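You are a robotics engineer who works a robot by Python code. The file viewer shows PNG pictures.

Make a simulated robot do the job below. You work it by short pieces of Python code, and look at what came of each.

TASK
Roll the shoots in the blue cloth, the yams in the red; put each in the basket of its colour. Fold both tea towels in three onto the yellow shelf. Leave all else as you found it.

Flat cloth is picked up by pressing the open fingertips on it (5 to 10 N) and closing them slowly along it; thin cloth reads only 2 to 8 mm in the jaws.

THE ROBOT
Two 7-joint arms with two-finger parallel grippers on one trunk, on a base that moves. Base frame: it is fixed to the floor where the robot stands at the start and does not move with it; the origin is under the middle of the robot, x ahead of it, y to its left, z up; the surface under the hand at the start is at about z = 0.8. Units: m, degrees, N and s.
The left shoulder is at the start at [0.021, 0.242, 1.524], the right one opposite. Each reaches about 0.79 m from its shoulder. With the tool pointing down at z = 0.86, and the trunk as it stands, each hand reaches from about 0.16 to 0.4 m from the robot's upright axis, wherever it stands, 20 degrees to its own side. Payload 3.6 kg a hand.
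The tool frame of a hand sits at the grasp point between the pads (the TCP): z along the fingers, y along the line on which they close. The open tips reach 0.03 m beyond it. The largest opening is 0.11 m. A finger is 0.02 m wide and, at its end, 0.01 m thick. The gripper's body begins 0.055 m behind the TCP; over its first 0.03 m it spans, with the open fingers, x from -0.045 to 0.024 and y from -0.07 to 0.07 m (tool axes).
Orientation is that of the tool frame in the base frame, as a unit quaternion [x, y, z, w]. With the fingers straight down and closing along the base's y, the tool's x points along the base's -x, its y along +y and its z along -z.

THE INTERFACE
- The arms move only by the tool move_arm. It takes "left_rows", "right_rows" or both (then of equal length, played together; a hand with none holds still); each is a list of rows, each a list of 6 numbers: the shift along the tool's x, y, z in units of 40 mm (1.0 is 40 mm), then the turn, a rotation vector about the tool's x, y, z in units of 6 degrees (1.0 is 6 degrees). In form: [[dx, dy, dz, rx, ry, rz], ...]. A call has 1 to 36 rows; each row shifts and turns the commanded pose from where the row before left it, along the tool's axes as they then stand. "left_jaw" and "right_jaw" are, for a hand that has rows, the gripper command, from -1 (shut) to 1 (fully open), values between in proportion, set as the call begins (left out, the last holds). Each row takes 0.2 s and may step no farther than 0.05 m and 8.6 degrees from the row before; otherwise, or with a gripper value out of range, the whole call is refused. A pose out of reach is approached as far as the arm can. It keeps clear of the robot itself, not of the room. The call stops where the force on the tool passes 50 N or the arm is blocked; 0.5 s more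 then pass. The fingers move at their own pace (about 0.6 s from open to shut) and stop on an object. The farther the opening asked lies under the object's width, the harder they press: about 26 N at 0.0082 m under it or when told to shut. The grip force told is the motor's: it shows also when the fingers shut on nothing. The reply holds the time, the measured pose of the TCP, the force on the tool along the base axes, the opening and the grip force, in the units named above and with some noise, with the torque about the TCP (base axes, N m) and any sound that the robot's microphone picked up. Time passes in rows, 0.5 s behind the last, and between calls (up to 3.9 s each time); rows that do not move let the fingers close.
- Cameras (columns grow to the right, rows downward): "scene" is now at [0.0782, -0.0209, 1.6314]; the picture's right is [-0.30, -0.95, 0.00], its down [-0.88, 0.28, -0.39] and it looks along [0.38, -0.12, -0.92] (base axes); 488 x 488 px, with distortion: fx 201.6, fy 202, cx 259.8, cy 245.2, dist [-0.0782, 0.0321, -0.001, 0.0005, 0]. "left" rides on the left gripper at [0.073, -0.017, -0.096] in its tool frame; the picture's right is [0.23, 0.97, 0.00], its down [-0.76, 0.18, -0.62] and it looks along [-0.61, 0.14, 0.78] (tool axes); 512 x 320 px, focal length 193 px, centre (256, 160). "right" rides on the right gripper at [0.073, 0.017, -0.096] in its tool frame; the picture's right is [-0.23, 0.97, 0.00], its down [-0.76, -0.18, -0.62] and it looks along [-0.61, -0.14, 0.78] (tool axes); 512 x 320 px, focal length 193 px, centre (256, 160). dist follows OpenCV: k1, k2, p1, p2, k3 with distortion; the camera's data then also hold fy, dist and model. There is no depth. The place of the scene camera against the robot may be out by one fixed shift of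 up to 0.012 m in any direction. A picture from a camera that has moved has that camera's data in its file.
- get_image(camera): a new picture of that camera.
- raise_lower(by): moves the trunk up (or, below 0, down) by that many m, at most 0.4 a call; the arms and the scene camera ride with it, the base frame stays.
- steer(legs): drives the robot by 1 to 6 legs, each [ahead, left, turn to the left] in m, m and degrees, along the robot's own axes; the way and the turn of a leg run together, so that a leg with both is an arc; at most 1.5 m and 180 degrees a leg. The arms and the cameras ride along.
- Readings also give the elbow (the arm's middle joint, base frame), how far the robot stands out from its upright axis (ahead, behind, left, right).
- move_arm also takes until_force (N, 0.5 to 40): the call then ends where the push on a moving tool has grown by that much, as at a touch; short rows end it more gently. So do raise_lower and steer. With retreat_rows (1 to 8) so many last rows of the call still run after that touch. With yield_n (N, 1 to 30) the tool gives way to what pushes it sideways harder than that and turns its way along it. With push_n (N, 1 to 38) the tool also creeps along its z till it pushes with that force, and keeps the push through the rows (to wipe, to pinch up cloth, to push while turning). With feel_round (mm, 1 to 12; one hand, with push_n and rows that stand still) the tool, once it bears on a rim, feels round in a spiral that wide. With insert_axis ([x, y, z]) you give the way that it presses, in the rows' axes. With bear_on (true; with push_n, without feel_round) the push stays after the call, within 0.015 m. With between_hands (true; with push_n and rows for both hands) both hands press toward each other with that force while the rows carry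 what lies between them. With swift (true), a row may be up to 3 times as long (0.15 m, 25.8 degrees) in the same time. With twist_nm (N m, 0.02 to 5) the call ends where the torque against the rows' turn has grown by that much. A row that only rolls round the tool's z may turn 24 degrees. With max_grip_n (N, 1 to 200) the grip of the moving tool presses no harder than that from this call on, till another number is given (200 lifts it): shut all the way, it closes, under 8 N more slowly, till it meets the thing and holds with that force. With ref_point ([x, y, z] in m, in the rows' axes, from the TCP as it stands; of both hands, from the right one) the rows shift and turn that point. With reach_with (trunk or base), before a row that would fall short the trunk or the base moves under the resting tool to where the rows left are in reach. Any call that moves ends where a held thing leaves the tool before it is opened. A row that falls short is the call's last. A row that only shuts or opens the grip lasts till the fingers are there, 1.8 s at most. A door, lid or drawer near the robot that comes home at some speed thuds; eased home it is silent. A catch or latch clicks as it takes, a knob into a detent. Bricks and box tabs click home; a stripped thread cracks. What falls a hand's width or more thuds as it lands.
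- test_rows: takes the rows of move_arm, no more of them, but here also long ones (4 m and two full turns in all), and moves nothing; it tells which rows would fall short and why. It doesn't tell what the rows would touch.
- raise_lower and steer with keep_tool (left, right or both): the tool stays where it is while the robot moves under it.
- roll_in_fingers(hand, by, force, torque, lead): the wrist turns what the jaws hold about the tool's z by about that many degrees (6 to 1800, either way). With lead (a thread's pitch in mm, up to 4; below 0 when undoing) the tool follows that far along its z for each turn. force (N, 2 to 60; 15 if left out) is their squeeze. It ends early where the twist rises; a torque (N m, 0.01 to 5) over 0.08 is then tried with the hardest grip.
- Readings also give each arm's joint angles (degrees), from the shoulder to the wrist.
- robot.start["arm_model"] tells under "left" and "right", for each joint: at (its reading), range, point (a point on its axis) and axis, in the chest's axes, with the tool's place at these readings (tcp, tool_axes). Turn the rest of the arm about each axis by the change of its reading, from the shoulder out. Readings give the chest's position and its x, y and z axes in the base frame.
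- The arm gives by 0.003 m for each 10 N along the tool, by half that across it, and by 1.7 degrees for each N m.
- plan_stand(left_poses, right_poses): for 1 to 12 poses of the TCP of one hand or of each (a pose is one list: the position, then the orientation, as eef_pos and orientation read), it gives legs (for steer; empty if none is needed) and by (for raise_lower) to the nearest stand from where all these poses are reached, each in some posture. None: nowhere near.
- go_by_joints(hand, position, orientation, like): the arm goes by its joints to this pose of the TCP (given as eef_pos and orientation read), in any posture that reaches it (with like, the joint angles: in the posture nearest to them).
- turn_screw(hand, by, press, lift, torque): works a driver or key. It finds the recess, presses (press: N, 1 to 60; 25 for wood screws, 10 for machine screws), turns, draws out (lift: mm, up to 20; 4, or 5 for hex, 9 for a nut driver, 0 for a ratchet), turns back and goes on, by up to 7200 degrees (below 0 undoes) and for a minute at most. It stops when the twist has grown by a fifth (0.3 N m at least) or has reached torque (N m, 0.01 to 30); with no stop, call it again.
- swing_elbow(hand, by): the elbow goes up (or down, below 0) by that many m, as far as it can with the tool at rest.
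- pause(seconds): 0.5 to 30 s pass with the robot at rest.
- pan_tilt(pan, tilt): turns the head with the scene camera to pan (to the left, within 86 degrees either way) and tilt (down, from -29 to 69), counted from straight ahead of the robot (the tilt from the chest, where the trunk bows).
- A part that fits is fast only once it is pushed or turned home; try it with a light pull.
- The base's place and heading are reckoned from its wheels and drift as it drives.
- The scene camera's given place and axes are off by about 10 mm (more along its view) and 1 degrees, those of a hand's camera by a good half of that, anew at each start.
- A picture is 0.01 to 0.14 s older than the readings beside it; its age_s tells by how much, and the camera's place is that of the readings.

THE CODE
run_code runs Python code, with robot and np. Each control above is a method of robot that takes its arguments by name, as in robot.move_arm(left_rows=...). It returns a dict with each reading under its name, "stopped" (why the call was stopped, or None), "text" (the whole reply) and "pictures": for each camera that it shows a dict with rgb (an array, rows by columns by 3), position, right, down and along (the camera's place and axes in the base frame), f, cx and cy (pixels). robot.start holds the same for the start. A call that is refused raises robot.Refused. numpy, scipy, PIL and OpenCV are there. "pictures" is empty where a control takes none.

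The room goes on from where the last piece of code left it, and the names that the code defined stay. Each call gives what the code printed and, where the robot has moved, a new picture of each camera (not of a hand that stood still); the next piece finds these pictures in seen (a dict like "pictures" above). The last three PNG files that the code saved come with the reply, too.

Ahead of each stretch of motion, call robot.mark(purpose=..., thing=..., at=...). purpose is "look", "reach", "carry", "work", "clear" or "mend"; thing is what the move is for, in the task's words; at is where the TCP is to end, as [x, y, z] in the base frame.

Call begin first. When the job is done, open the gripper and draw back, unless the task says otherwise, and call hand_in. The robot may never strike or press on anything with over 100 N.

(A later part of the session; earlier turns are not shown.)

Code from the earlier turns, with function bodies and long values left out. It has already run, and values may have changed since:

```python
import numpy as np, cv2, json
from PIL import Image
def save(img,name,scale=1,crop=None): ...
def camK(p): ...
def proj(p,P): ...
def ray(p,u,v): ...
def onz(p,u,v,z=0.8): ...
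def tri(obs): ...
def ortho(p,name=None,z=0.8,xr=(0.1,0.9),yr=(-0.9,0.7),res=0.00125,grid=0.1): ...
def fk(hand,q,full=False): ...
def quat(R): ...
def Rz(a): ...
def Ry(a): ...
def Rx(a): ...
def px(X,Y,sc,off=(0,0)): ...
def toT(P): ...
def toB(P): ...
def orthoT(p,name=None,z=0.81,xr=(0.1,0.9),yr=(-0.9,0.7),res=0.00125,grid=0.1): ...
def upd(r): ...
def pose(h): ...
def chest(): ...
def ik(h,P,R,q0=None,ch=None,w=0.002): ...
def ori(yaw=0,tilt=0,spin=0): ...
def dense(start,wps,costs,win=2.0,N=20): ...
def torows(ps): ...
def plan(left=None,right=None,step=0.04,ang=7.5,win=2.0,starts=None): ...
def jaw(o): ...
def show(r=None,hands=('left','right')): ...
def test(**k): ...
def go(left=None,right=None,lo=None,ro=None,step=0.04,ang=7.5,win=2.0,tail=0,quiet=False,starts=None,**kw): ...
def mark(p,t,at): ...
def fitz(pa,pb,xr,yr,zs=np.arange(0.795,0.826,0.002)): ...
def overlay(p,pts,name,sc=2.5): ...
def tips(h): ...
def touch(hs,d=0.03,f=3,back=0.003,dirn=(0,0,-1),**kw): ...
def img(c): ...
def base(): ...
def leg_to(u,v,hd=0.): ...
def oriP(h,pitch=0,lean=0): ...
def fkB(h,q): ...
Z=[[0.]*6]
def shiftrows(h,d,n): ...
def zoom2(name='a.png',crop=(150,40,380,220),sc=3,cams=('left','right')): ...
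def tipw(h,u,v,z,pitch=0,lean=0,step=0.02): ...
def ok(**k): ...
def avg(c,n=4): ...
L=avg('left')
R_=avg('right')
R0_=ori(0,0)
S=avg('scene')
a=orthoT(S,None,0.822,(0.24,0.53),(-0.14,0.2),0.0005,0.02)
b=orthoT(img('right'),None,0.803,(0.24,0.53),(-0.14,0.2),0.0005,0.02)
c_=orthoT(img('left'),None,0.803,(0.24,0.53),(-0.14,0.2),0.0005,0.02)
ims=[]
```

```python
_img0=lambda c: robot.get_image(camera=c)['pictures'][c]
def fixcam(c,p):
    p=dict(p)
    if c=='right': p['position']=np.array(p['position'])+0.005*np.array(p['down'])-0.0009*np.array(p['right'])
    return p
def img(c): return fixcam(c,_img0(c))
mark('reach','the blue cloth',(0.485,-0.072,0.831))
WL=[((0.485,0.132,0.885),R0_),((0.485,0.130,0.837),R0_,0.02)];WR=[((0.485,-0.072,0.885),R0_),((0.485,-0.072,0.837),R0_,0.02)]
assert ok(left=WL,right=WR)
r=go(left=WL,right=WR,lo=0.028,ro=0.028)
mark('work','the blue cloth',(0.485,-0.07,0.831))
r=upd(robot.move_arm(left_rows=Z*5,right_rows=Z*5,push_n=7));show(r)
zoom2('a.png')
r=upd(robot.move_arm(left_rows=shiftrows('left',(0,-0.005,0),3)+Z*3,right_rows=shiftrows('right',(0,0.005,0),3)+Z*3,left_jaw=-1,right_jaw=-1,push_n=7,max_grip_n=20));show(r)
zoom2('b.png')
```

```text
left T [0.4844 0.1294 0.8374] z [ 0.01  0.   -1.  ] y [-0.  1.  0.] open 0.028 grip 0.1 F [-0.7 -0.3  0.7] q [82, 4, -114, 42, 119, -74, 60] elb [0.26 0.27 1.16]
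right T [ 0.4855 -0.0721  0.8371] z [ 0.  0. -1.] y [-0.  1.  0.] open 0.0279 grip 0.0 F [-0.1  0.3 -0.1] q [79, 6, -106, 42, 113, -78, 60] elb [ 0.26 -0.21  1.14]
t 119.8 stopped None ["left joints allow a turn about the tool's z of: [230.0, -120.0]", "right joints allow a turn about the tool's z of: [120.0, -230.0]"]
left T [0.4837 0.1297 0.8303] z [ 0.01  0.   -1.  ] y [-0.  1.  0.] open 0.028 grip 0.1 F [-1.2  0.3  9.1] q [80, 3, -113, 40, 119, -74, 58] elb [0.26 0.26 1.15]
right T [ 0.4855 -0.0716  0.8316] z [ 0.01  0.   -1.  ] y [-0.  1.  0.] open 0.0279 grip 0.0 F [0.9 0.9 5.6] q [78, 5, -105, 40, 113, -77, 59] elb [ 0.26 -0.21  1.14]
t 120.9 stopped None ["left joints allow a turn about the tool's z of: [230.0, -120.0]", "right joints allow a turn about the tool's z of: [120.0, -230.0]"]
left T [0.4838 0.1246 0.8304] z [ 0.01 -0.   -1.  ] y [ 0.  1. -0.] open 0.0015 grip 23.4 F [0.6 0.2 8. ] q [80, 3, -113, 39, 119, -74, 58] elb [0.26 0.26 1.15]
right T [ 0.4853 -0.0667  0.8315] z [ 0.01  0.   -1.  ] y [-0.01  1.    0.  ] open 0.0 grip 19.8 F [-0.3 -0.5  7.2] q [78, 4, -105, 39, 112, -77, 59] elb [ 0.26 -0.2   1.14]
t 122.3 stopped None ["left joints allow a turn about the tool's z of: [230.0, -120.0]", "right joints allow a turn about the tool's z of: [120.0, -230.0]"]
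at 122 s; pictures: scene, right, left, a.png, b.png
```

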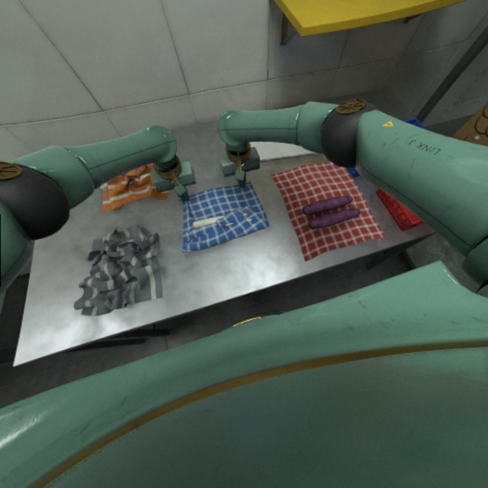

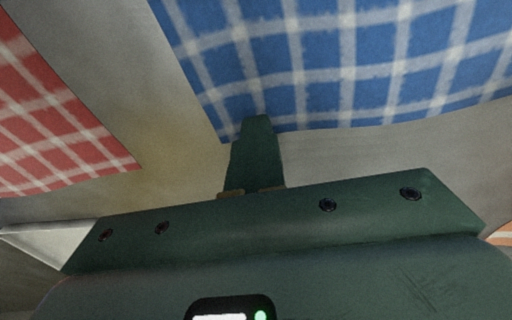

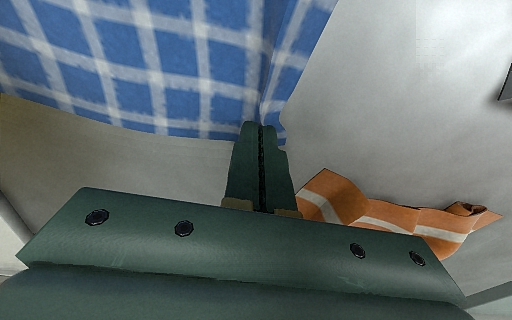

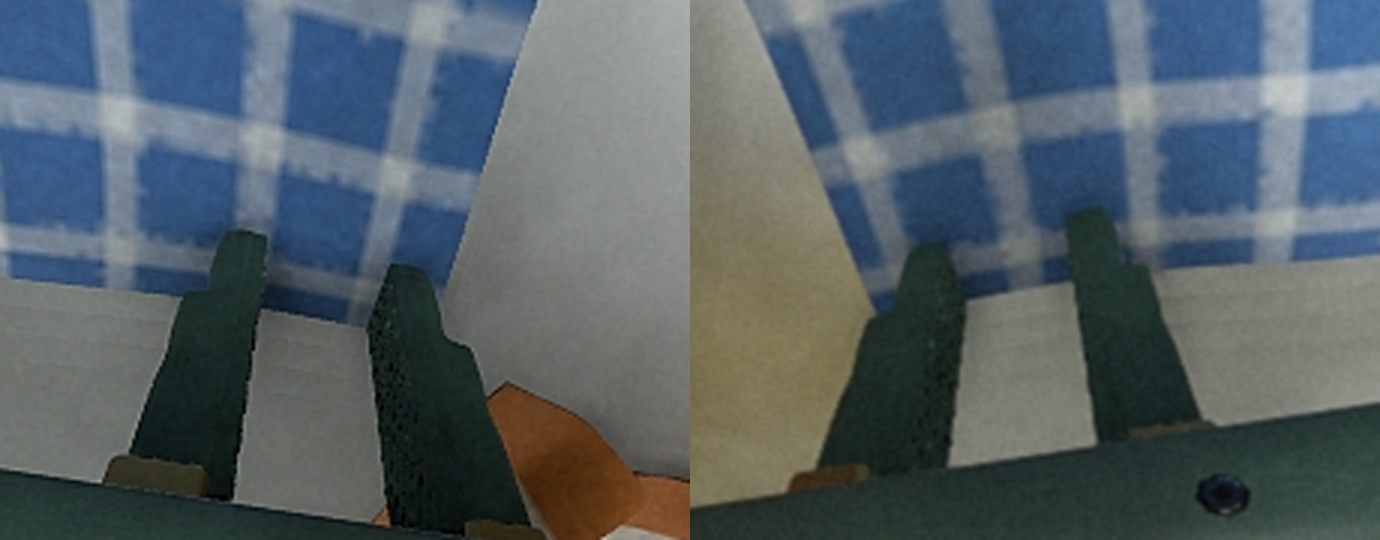

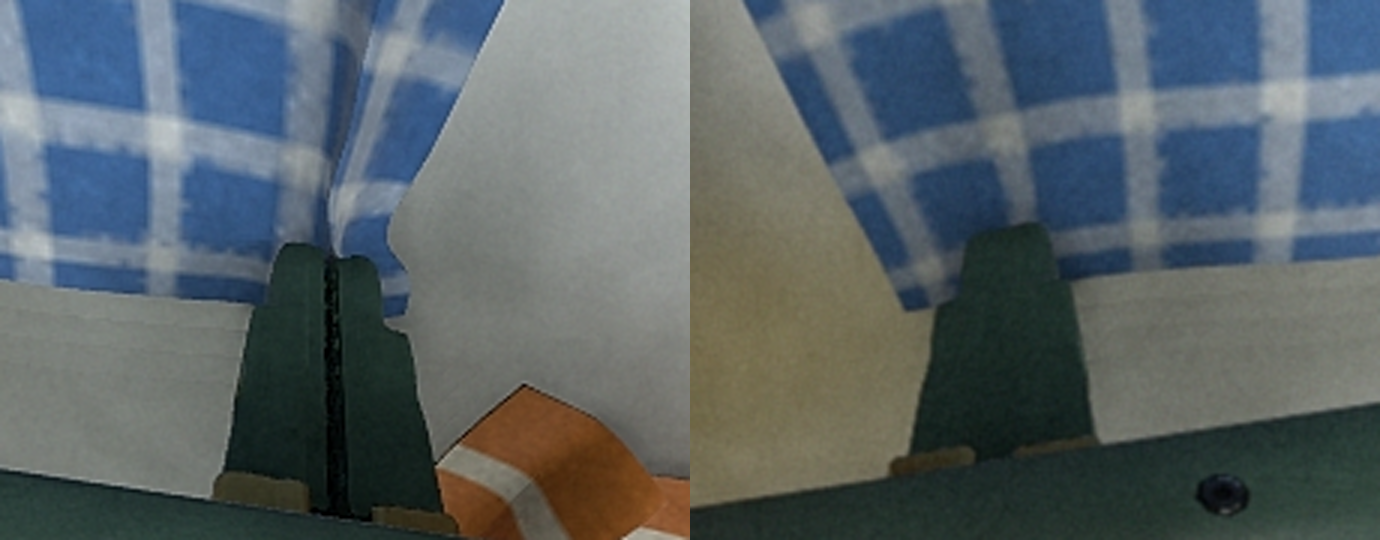

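```python
mark('mend','the blue cloth',(0.484,-0.07,0.831))
r=go(right=[((0.484,-0.069,0.838),R0_,0.01)],quiet=True,win=1)
r=go(right=[((0.484,-0.070,0.836),R0_,0.01)],ro=0.042,win=1,tail=1,quiet=True)
r=upd(robot.move_arm(right_rows=Z*5,push_n=8));show(r,['right'])
r=upd(robot.move_arm(right_rows=shiftrows('right',(0,0.008,0),4)+Z*3,right_jaw=-1,push_n=8,max_grip_n=20));show(r)
zoom2('b.png')
```

```text
right T [ 0.4852 -0.0697  0.8316] z [ 0. -0. -1.] y [ 0.  1. -0.] open 0.042 grip 0.1 F [-0.1 -0.8  8.1] q [78, 4, -105, 39, 113, -78, 59] elb [ 0.26 -0.2   1.14]
t 125.5 stopped None ["right joints allow a turn about the tool's z of: [120.0, -230.0]"]
left T [0.4837 0.1244 0.8304] z [ 0.01 -0.   -1.  ] y [ 0.  1. -0.] open 0.0015 grip 23.1 F [0.2 0.1 7.8] q [80, 3, -113, 39, 119, -74, 58] elb [0.26 0.26 1.15]
right T [ 0.4857 -0.0622  0.8314] z [ 0.  0. -1.] y [0. 1. 0.] open 0.002 grip 25.8 F [ 0.2 -1.1  9.2] q [77, 2, -104, 37, 112, -78, 59] elb [ 0.26 -0.2   1.14]
t 127.0 stopped None ["right joints allow a turn about the tool's z of: [120.0, -230.0]"]
at 127 s; pictures: scene, right, b.png
```

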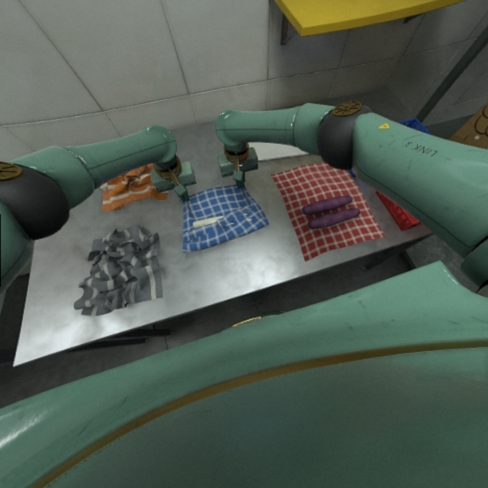

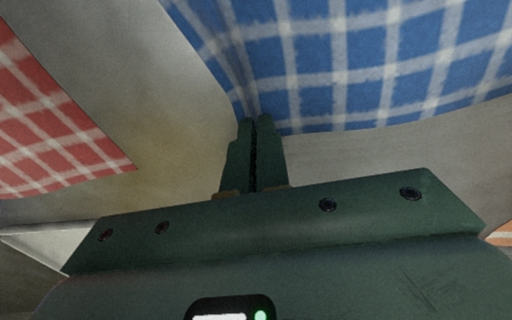

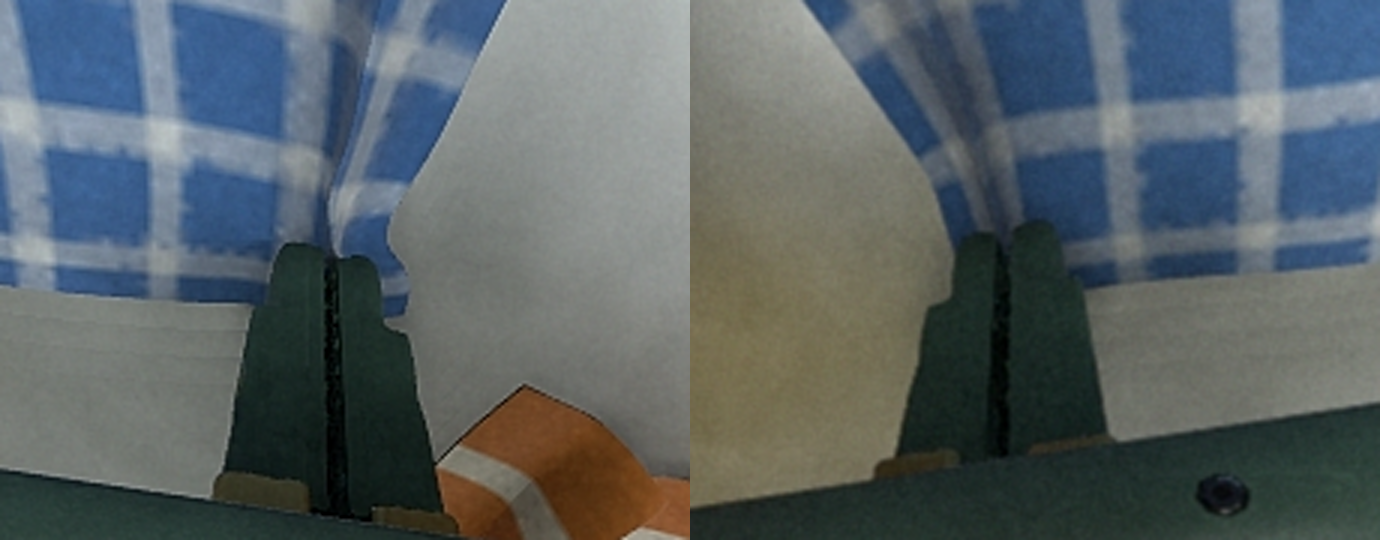

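```python
def tip0(u,v,z,pitch=0,step=0.025,yaw=0):
    R=ori(yaw,pitch);return (np.array([u,v,z])-0.03*toT(R[:,2]),R,step)
path=[(0.478,0.825,0),(0.452,0.868,5),(0.405,0.898,15),(0.352,0.896,25),(0.305,0.866,33)]
WL=[tip0(u,0.1245,z,p) for u,z,p in path];WR=[tip0(u,-0.0625,z,p) for u,z,p in path]
mark('work','the blue cloth',WR[-1][0])
assert ok(left=WL,right=WR)
r=go(left=WL,right=WR)
save(avg('scene')['rgb'],'c.png',6,(160,160,310,310))
```

```text
left T [0.2894 0.1244 0.8892] z [ 0.54  0.   -0.84] y [-0.  1. -0.] open 0.0015 grip 23.6 F [ 0.3 -1.6  1.3] q [85, 24, -122, 125, 58, -97, 148] elb [0.25 0.38 1.18]
right T [ 0.2886 -0.0615  0.8883] z [ 0.54 -0.   -0.84] y [ 0.  1. -0.] open 0.002 grip 26.2 F [-0.1  0.1  0. ] q [85, 24, -122, 124, 58, -98, 148] elb [ 0.25 -0.32  1.17]
t 130.1 stopped None ["left joints allow a turn about the tool's z of: [340.0, -110.0]", "right joints allow a turn about the tool's z of: [110.0, -340.0]"]
at 130 s; pictures: scene, right, left, c.png
```

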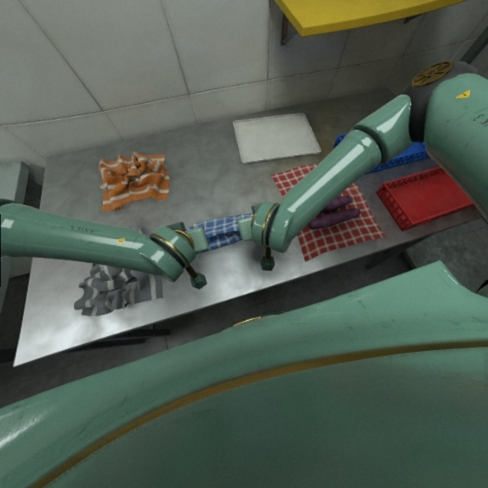

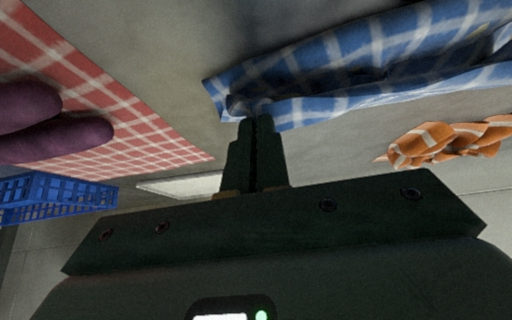

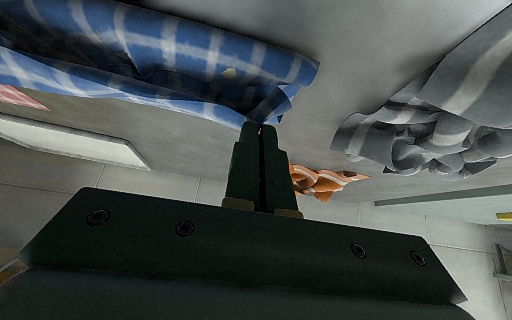

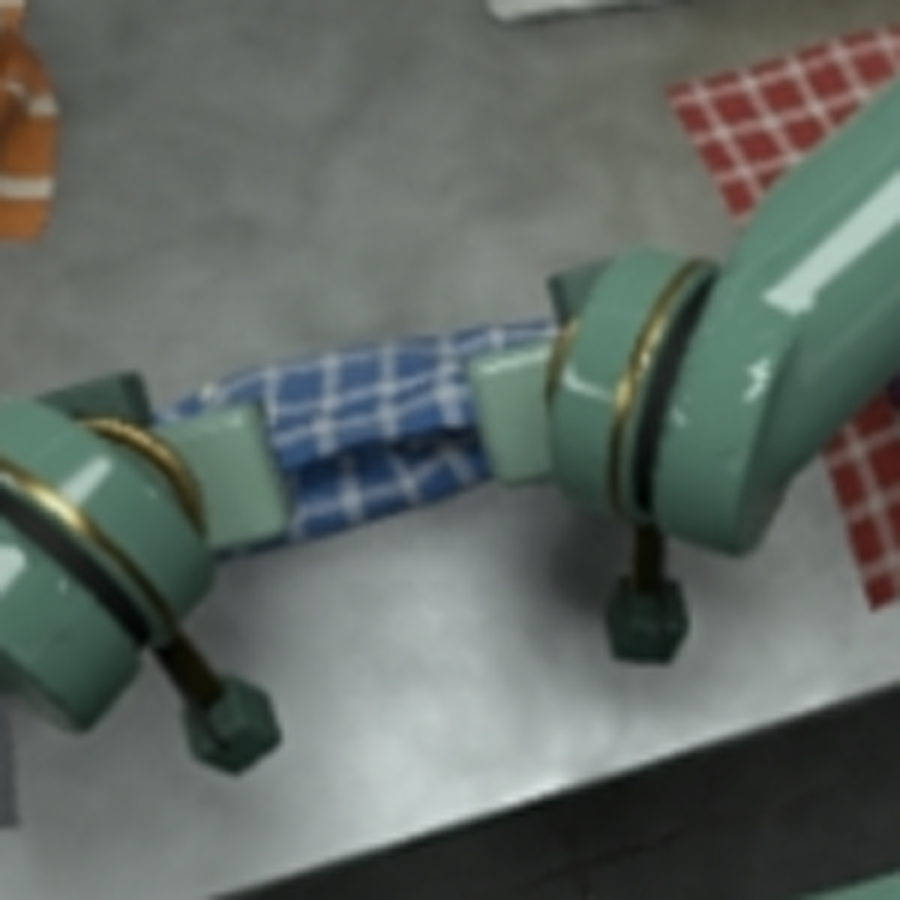

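```python
save(avg('left')['rgb'],'a.png',3.5,(0,0,350,170));save(avg('right')['rgb'],'b.png',3.5,(170,0,512,170))
orthoT(avg('scene'),'c.png',0.825,(0.2,0.45),(-0.14,0.2),0.0005,0.02);
```

```text
at 130 s; pictures: a.png, b.png, c.png
```

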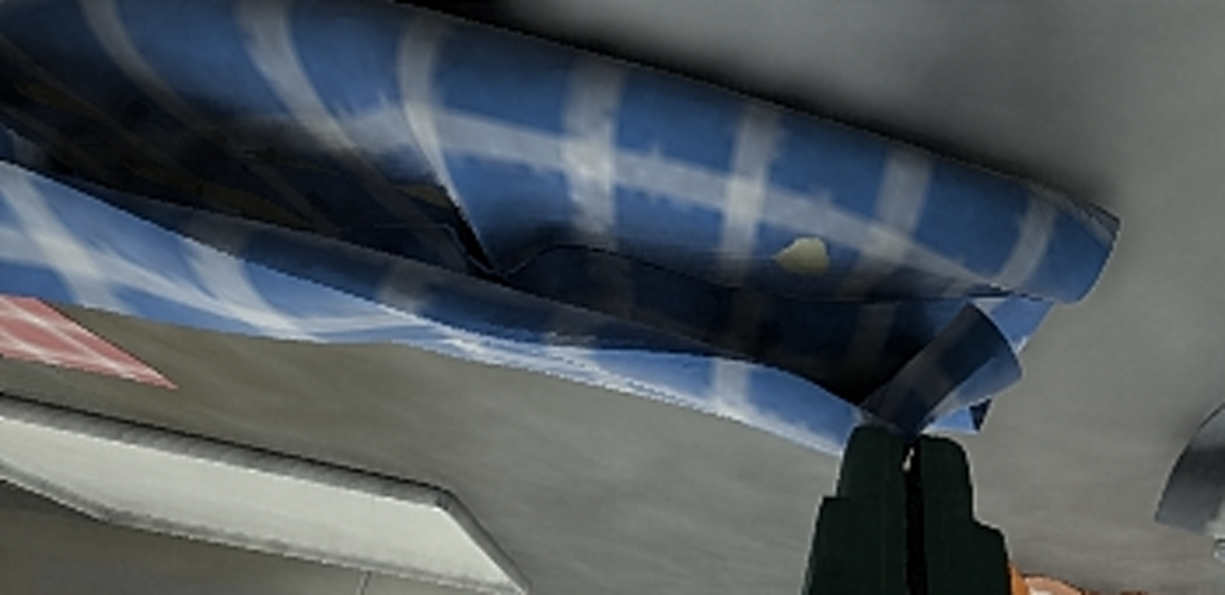

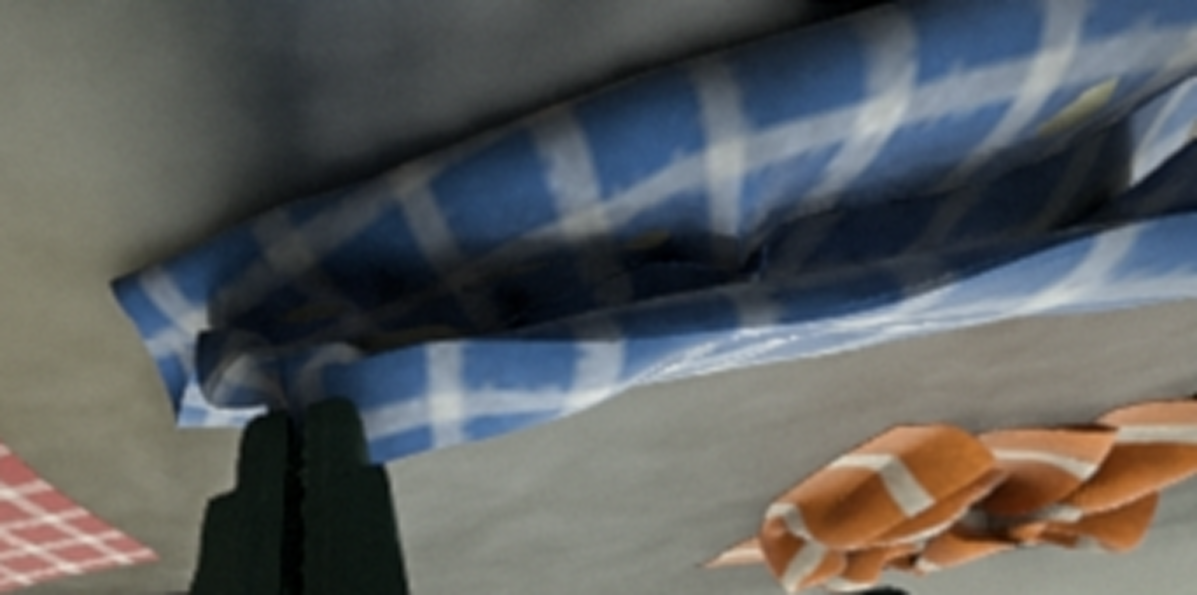

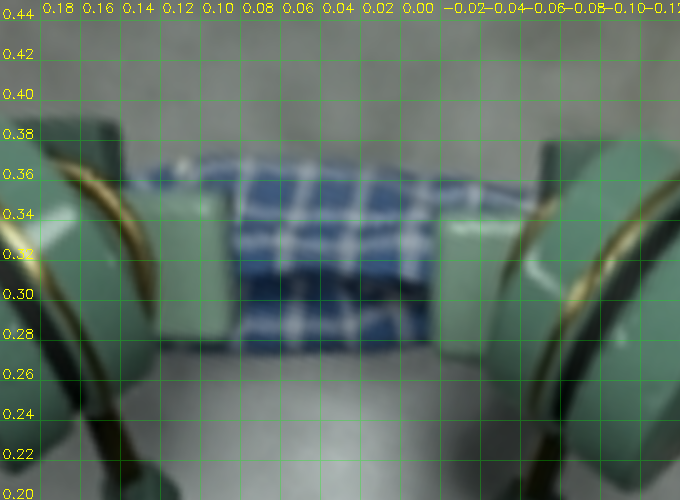

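```python
WL=[tip0(0.275,0.1245,0.85,42,0.015)];WR=[tip0(0.275,-0.0625,0.85,42,0.015)]
assert ok(left=WL,right=WR)
r=go(left=WL,right=WR)
WL=[tip0(0.262,0.1245,0.848,45,0.005)];WR=[tip0(0.262,-0.0625,0.848,45,0.005)]
r=go(left=WL,right=WR,max_grip_n=2,lo=0,ro=0)
save(avg('left')['rgb'],'a.png',3.5,(0,0,350,170));save(avg('right')['rgb'],'b.png',3.5,(170,0,512,170))
save(avg('scene')['rgb'],'c.png',6,(160,160,310,310))
```

```text
left T [0.2548 0.125  0.8734] z [ 0.66 -0.   -0.75] y [-0.  1. -0.] open 0.0015 grip 23.5 F [ 1.  -1.6  1.1] q [68, 27, -117, 128, 46, -116, 154] elb [0.21 0.39 1.1 ]
right T [ 0.2547 -0.0634  0.8718] z [ 0.67 -0.   -0.74] y [-0.  1. -0.] open 0.002 grip 25.7 F [0.2 0.1 0. ] q [67, 27, -117, 128, 46, -117, 154] elb [ 0.21 -0.33  1.09]
t 131.5 stopped None ["left joints allow a turn about the tool's z of: [350.0, -120.0]", "right joints allow a turn about the tool's z of: [120.0, -350.0]"]
left T [0.2403 0.1246 0.8683] z [ 0.71 -0.   -0.7 ] y [ 0.  1. -0.] open 0.0018 grip 3.6 F [ 0.5 -1.5  1.3] q [59, 28, -113, 128, 39, -122, 151] elb [0.18 0.4  1.06]
right T [ 0.2408 -0.0622  0.8693] z [ 0.71  0.   -0.71] y [-0.  1.  0.] open 0.0024 grip 3.7 F [0. 0. 0.] q [58, 28, -112, 128, 39, -122, 151] elb [ 0.18 -0.34  1.06]
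t 132.9 stopped None ["left joints allow a turn about the tool's z of: [360.0, -120.0]", "right joints allow a turn about the tool's z of: [110.0, -360.0]"]
at 133 s; pictures: scene, right, left, a.png, b.png, c.png
```

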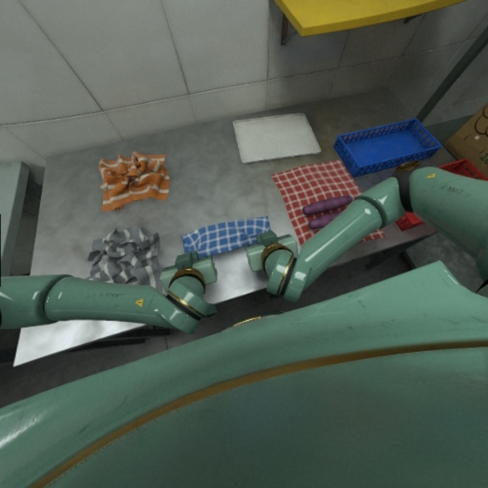

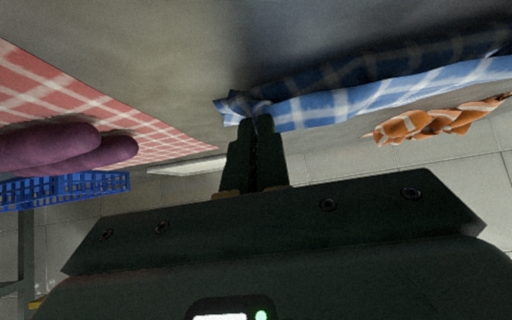

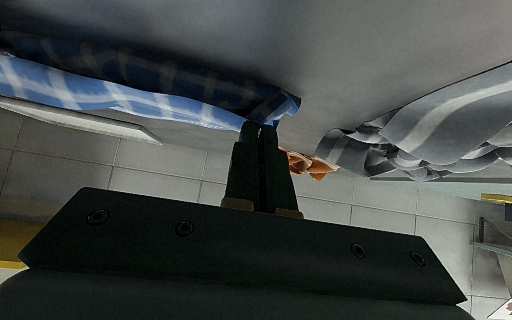

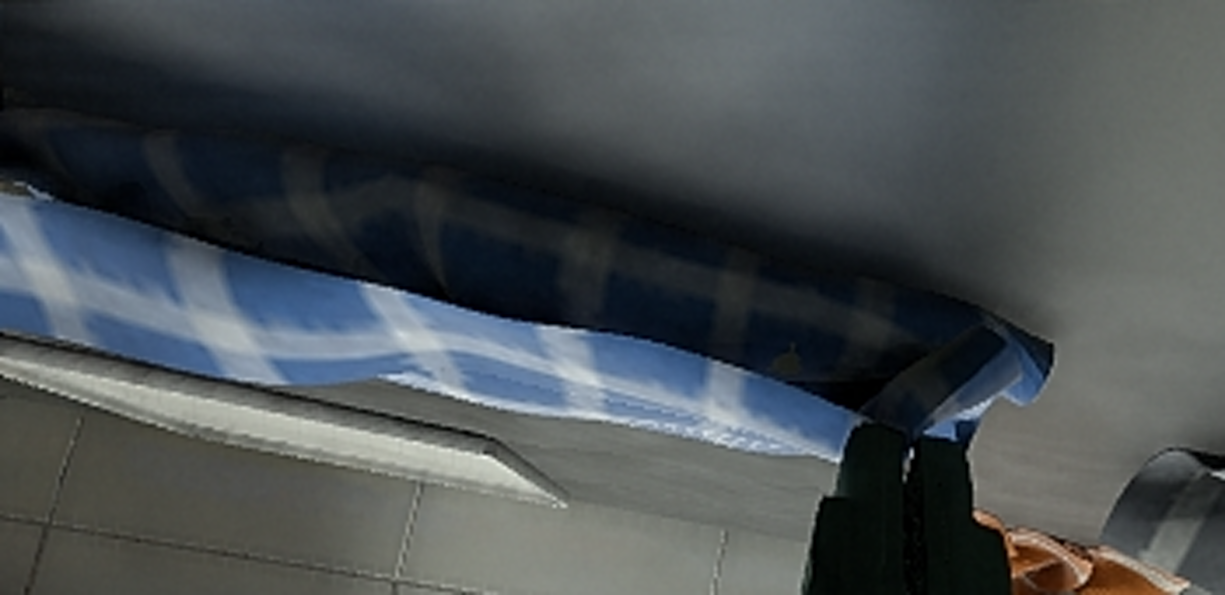

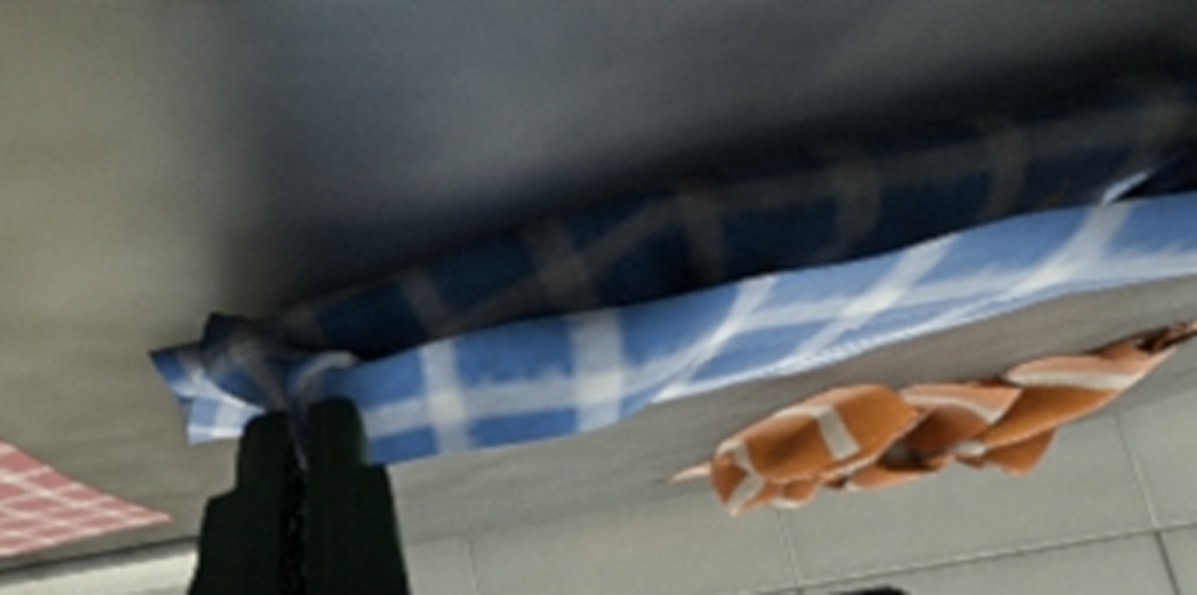

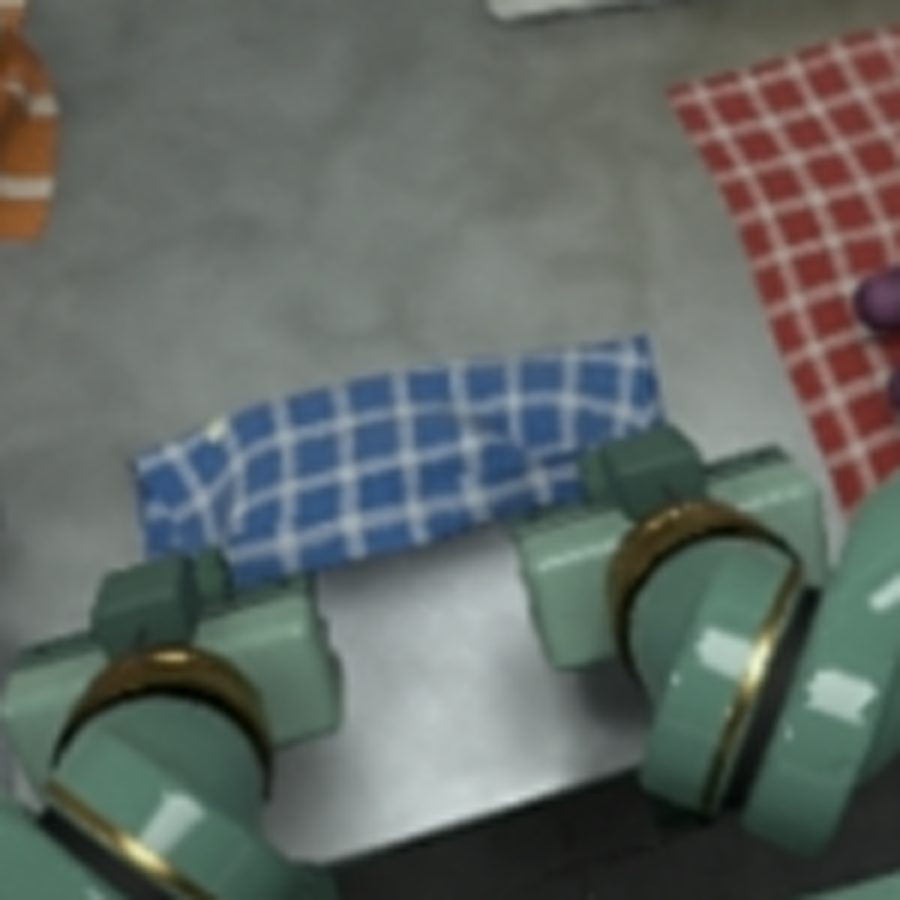

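```python
a=orthoT(avg('scene'),None,0.825,(0.2,0.42),(-0.14,0.2),0.0005,0.02)
def gam(p,g=0.55):
    q=dict(p);q['rgb']=(255*(p['rgb']/255.)**g).astype(np.uint8);return q
b=orthoT(gam(avg('left')),None,0.803,(0.2,0.42),(-0.14,0.2),0.0005,0.02);c_=orthoT(gam(avg('right')),None,0.803,(0.2,0.42),(-0.14,0.2),0.0005,0.02)
Image.fromarray(np.vstack([np.hstack([a,a*0]),np.hstack([b,c_])])).save('a.png')
print(toT(img('left')['position']))
```

```text
[0.1209869  0.10781735 0.8848    ]
at 133 s; pictures: a.png
```

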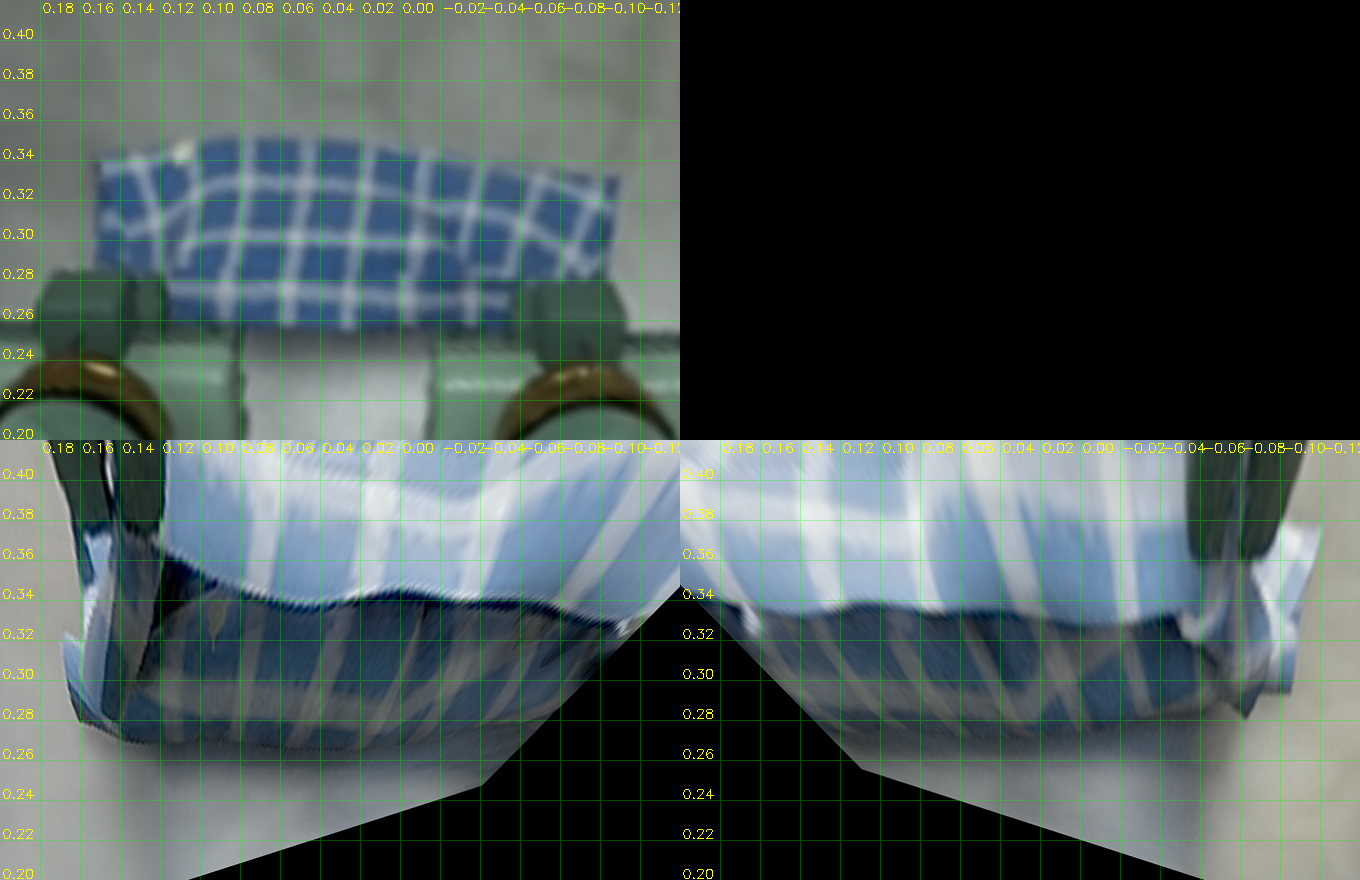

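```python
WL=[tip0(0.250,0.124,0.835,45,0.008),tip0(0.246,0.124,0.813,45,0.006)];WR=[tip0(0.250,-0.062,0.835,45,0.008),tip0(0.246,-0.062,0.813,45,0.006)]
mark('work','the blue cloth',WR[-1][0])
assert ok(left=WL,right=WR)
r=go(left=WL,right=WR,max_grip_n=15,lo=0,ro=0,until_force=8)
save(gam(avg('left'),0.7)['rgb'],'a.png',3.5,(0,0,350,170));save(gam(avg('right'),0.7)['rgb'],'b.png',3.5,(170,0,512,170))
orthoT(avg('scene'),'c.png',0.825,(0.2,0.42),(-0.14,0.2),0.0005,0.02);
```

```text
left T [0.2254 0.1242 0.8347] z [ 0.71 -0.   -0.71] y [0. 1. 0.] open 0.0015 grip 14.2 F [ 0.9 -2.   1.9] q [53, 28, -113, 123, 32, -119, 150] elb [0.16 0.4  1.04]
right T [ 0.2244 -0.0615  0.8339] z [ 0.71  0.   -0.71] y [-0.  1.  0.] open 0.0021 grip 15.3 F [0.4 0.4 0.2] q [52, 28, -112, 123, 31, -119, 149] elb [ 0.16 -0.34  1.03]
t 135.1 stopped None ["left joints allow a turn about the tool's z of: [360.0, -120.0]", "right joints allow a turn about the tool's z of: [120.0, -360.0]"]
at 135 s; pictures: scene, right, left, a.png, b.png, c.png
```

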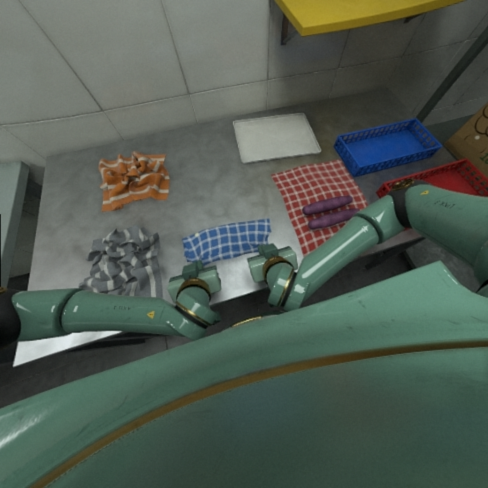

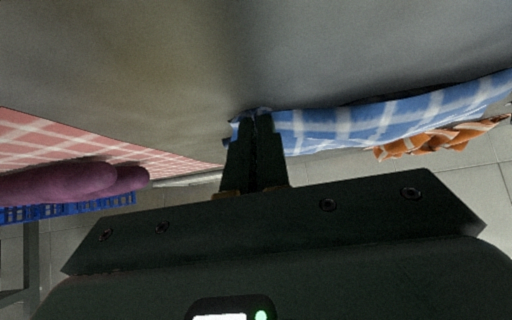

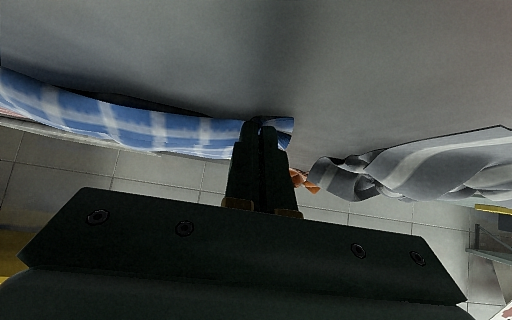

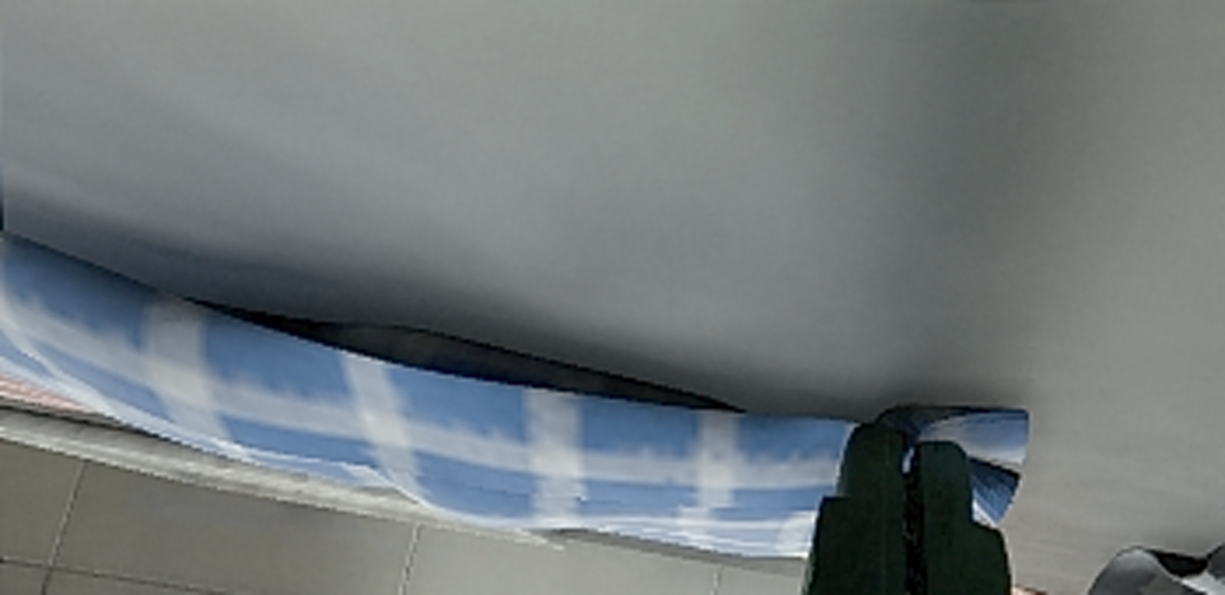

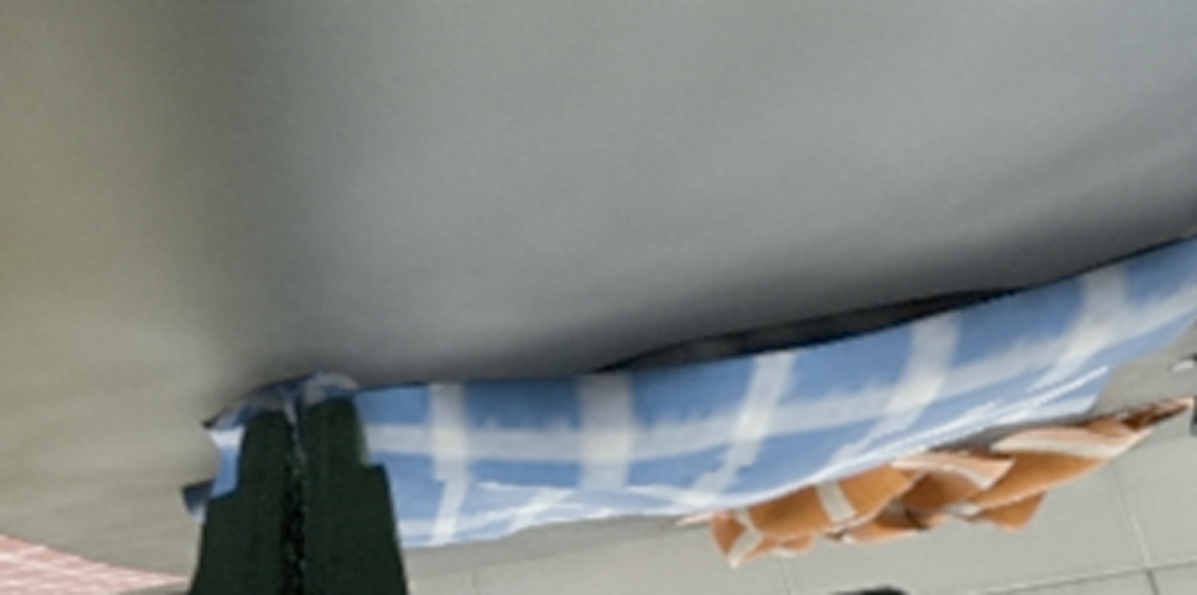

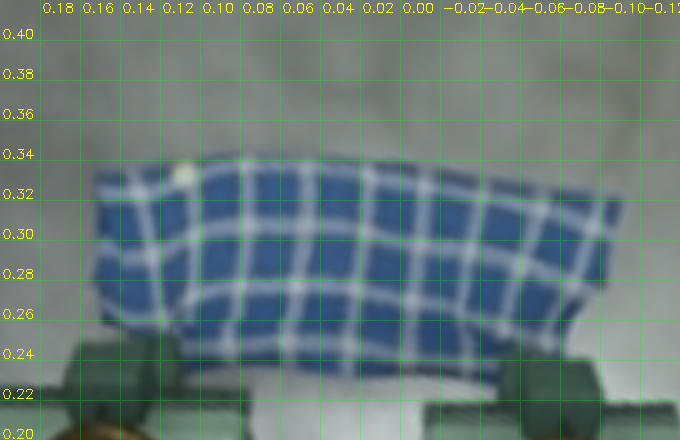

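```python
mark('clear','the blue cloth',(0.24,-0.10,0.89))
WL=[tip0(0.245,0.124,0.813,45,0.002),tip0(0.222,0.126,0.83,40,0.015),tip0(0.25,0.16,0.875,10,0.03)];WR=[tip0(0.245,-0.062,0.813,45,0.002),tip0(0.222,-0.064,0.83,40,0.015),tip0(0.25,-0.09,0.875,10,0.03)]
assert ok(left=WL,right=WR)
r=go(left=WL,right=WR,lo=0.03,ro=0.03)
L=avg('left');R_=avg('right');save(gam(L,0.8)['rgb'],'a.png',3.5,(0,20,350,220));save(gam(R_,0.8)['rgb'],'b.png',3.5,(170,20,512,220))
orthoT(avg('scene'),'c.png',0.825,(0.2,0.42),(-0.14,0.2),0.0005,0.02);
```

```text
TEST: right hand would fall short: row 4 (row 4: the arm would meet the robot's body; short by 0.005 m and 2.0 degrees; another posture of the arm reaches the last pose; with reach_with the robot looks for a place from which the rows are in reach)
Traceback (most recent call last):
  File "code53", line 4, in <module>
    assert ok(left=WL,right=WR)
           ~~^^^^^^^^^^^^^^^^^^
AssertionError
at 135 s; pictures: scene
```

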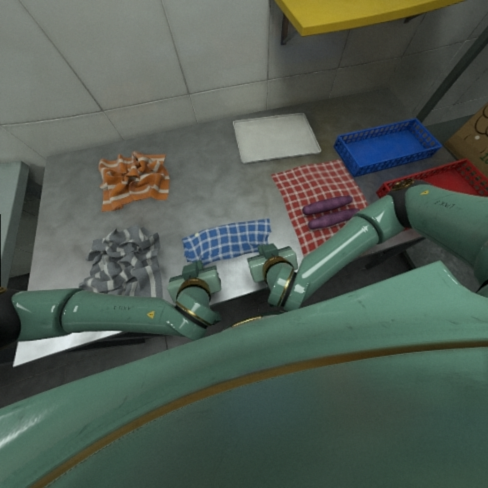

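```python
WL=[tip0(0.245,0.124,0.813,44,0.002),tip0(0.230,0.126,0.826,28,0.015),tip0(0.245,0.16,0.875,8,0.03)];WR=[tip0(0.245,-0.062,0.813,44,0.002),tip0(0.230,-0.064,0.826,28,0.015),tip0(0.245,-0.09,0.875,8,0.03)]
assert ok(left=WL,right=WR)
r=go(left=WL,right=WR,lo=0.03,ro=0.03)
L=avg('left');R_=avg('right');save(gam(L,0.8)['rgb'],'a.png',3.5,(0,20,350,220));save(gam(R_,0.8)['rgb'],'b.png',3.5,(170,20,512,220))
orthoT(avg('scene'),'c.png',0.825,(0.2,0.42),(-0.14,0.2),0.0005,0.02);
```

```text
left T [0.241  0.1597 0.9042] z [ 0.14 -0.   -0.99] y [-0.01  1.   -0.  ] open 0.0295 grip 0.0 F [-0.2 -0.6  0.3] q [70, 39, -95, 129, 86, -104, 125] elb [0.19 0.45 1.13]
right T [ 0.241  -0.0903  0.9049] z [ 0.14  0.   -0.99] y [-0.  1.  0.] open 0.0301 grip 0.0 F [-0.2  0.2 -0.3] q [69, 38, -94, 128, 86, -106, 126] elb [ 0.2  -0.38  1.12]
t 137.3 stopped None ["left joints allow a turn about the tool's z of: [300.0, -40.0]", "right joints allow a turn about the tool's z of: [40.0, -300.0]"]
at 137 s; pictures: scene, right, left, a.png, b.png, c.png
```

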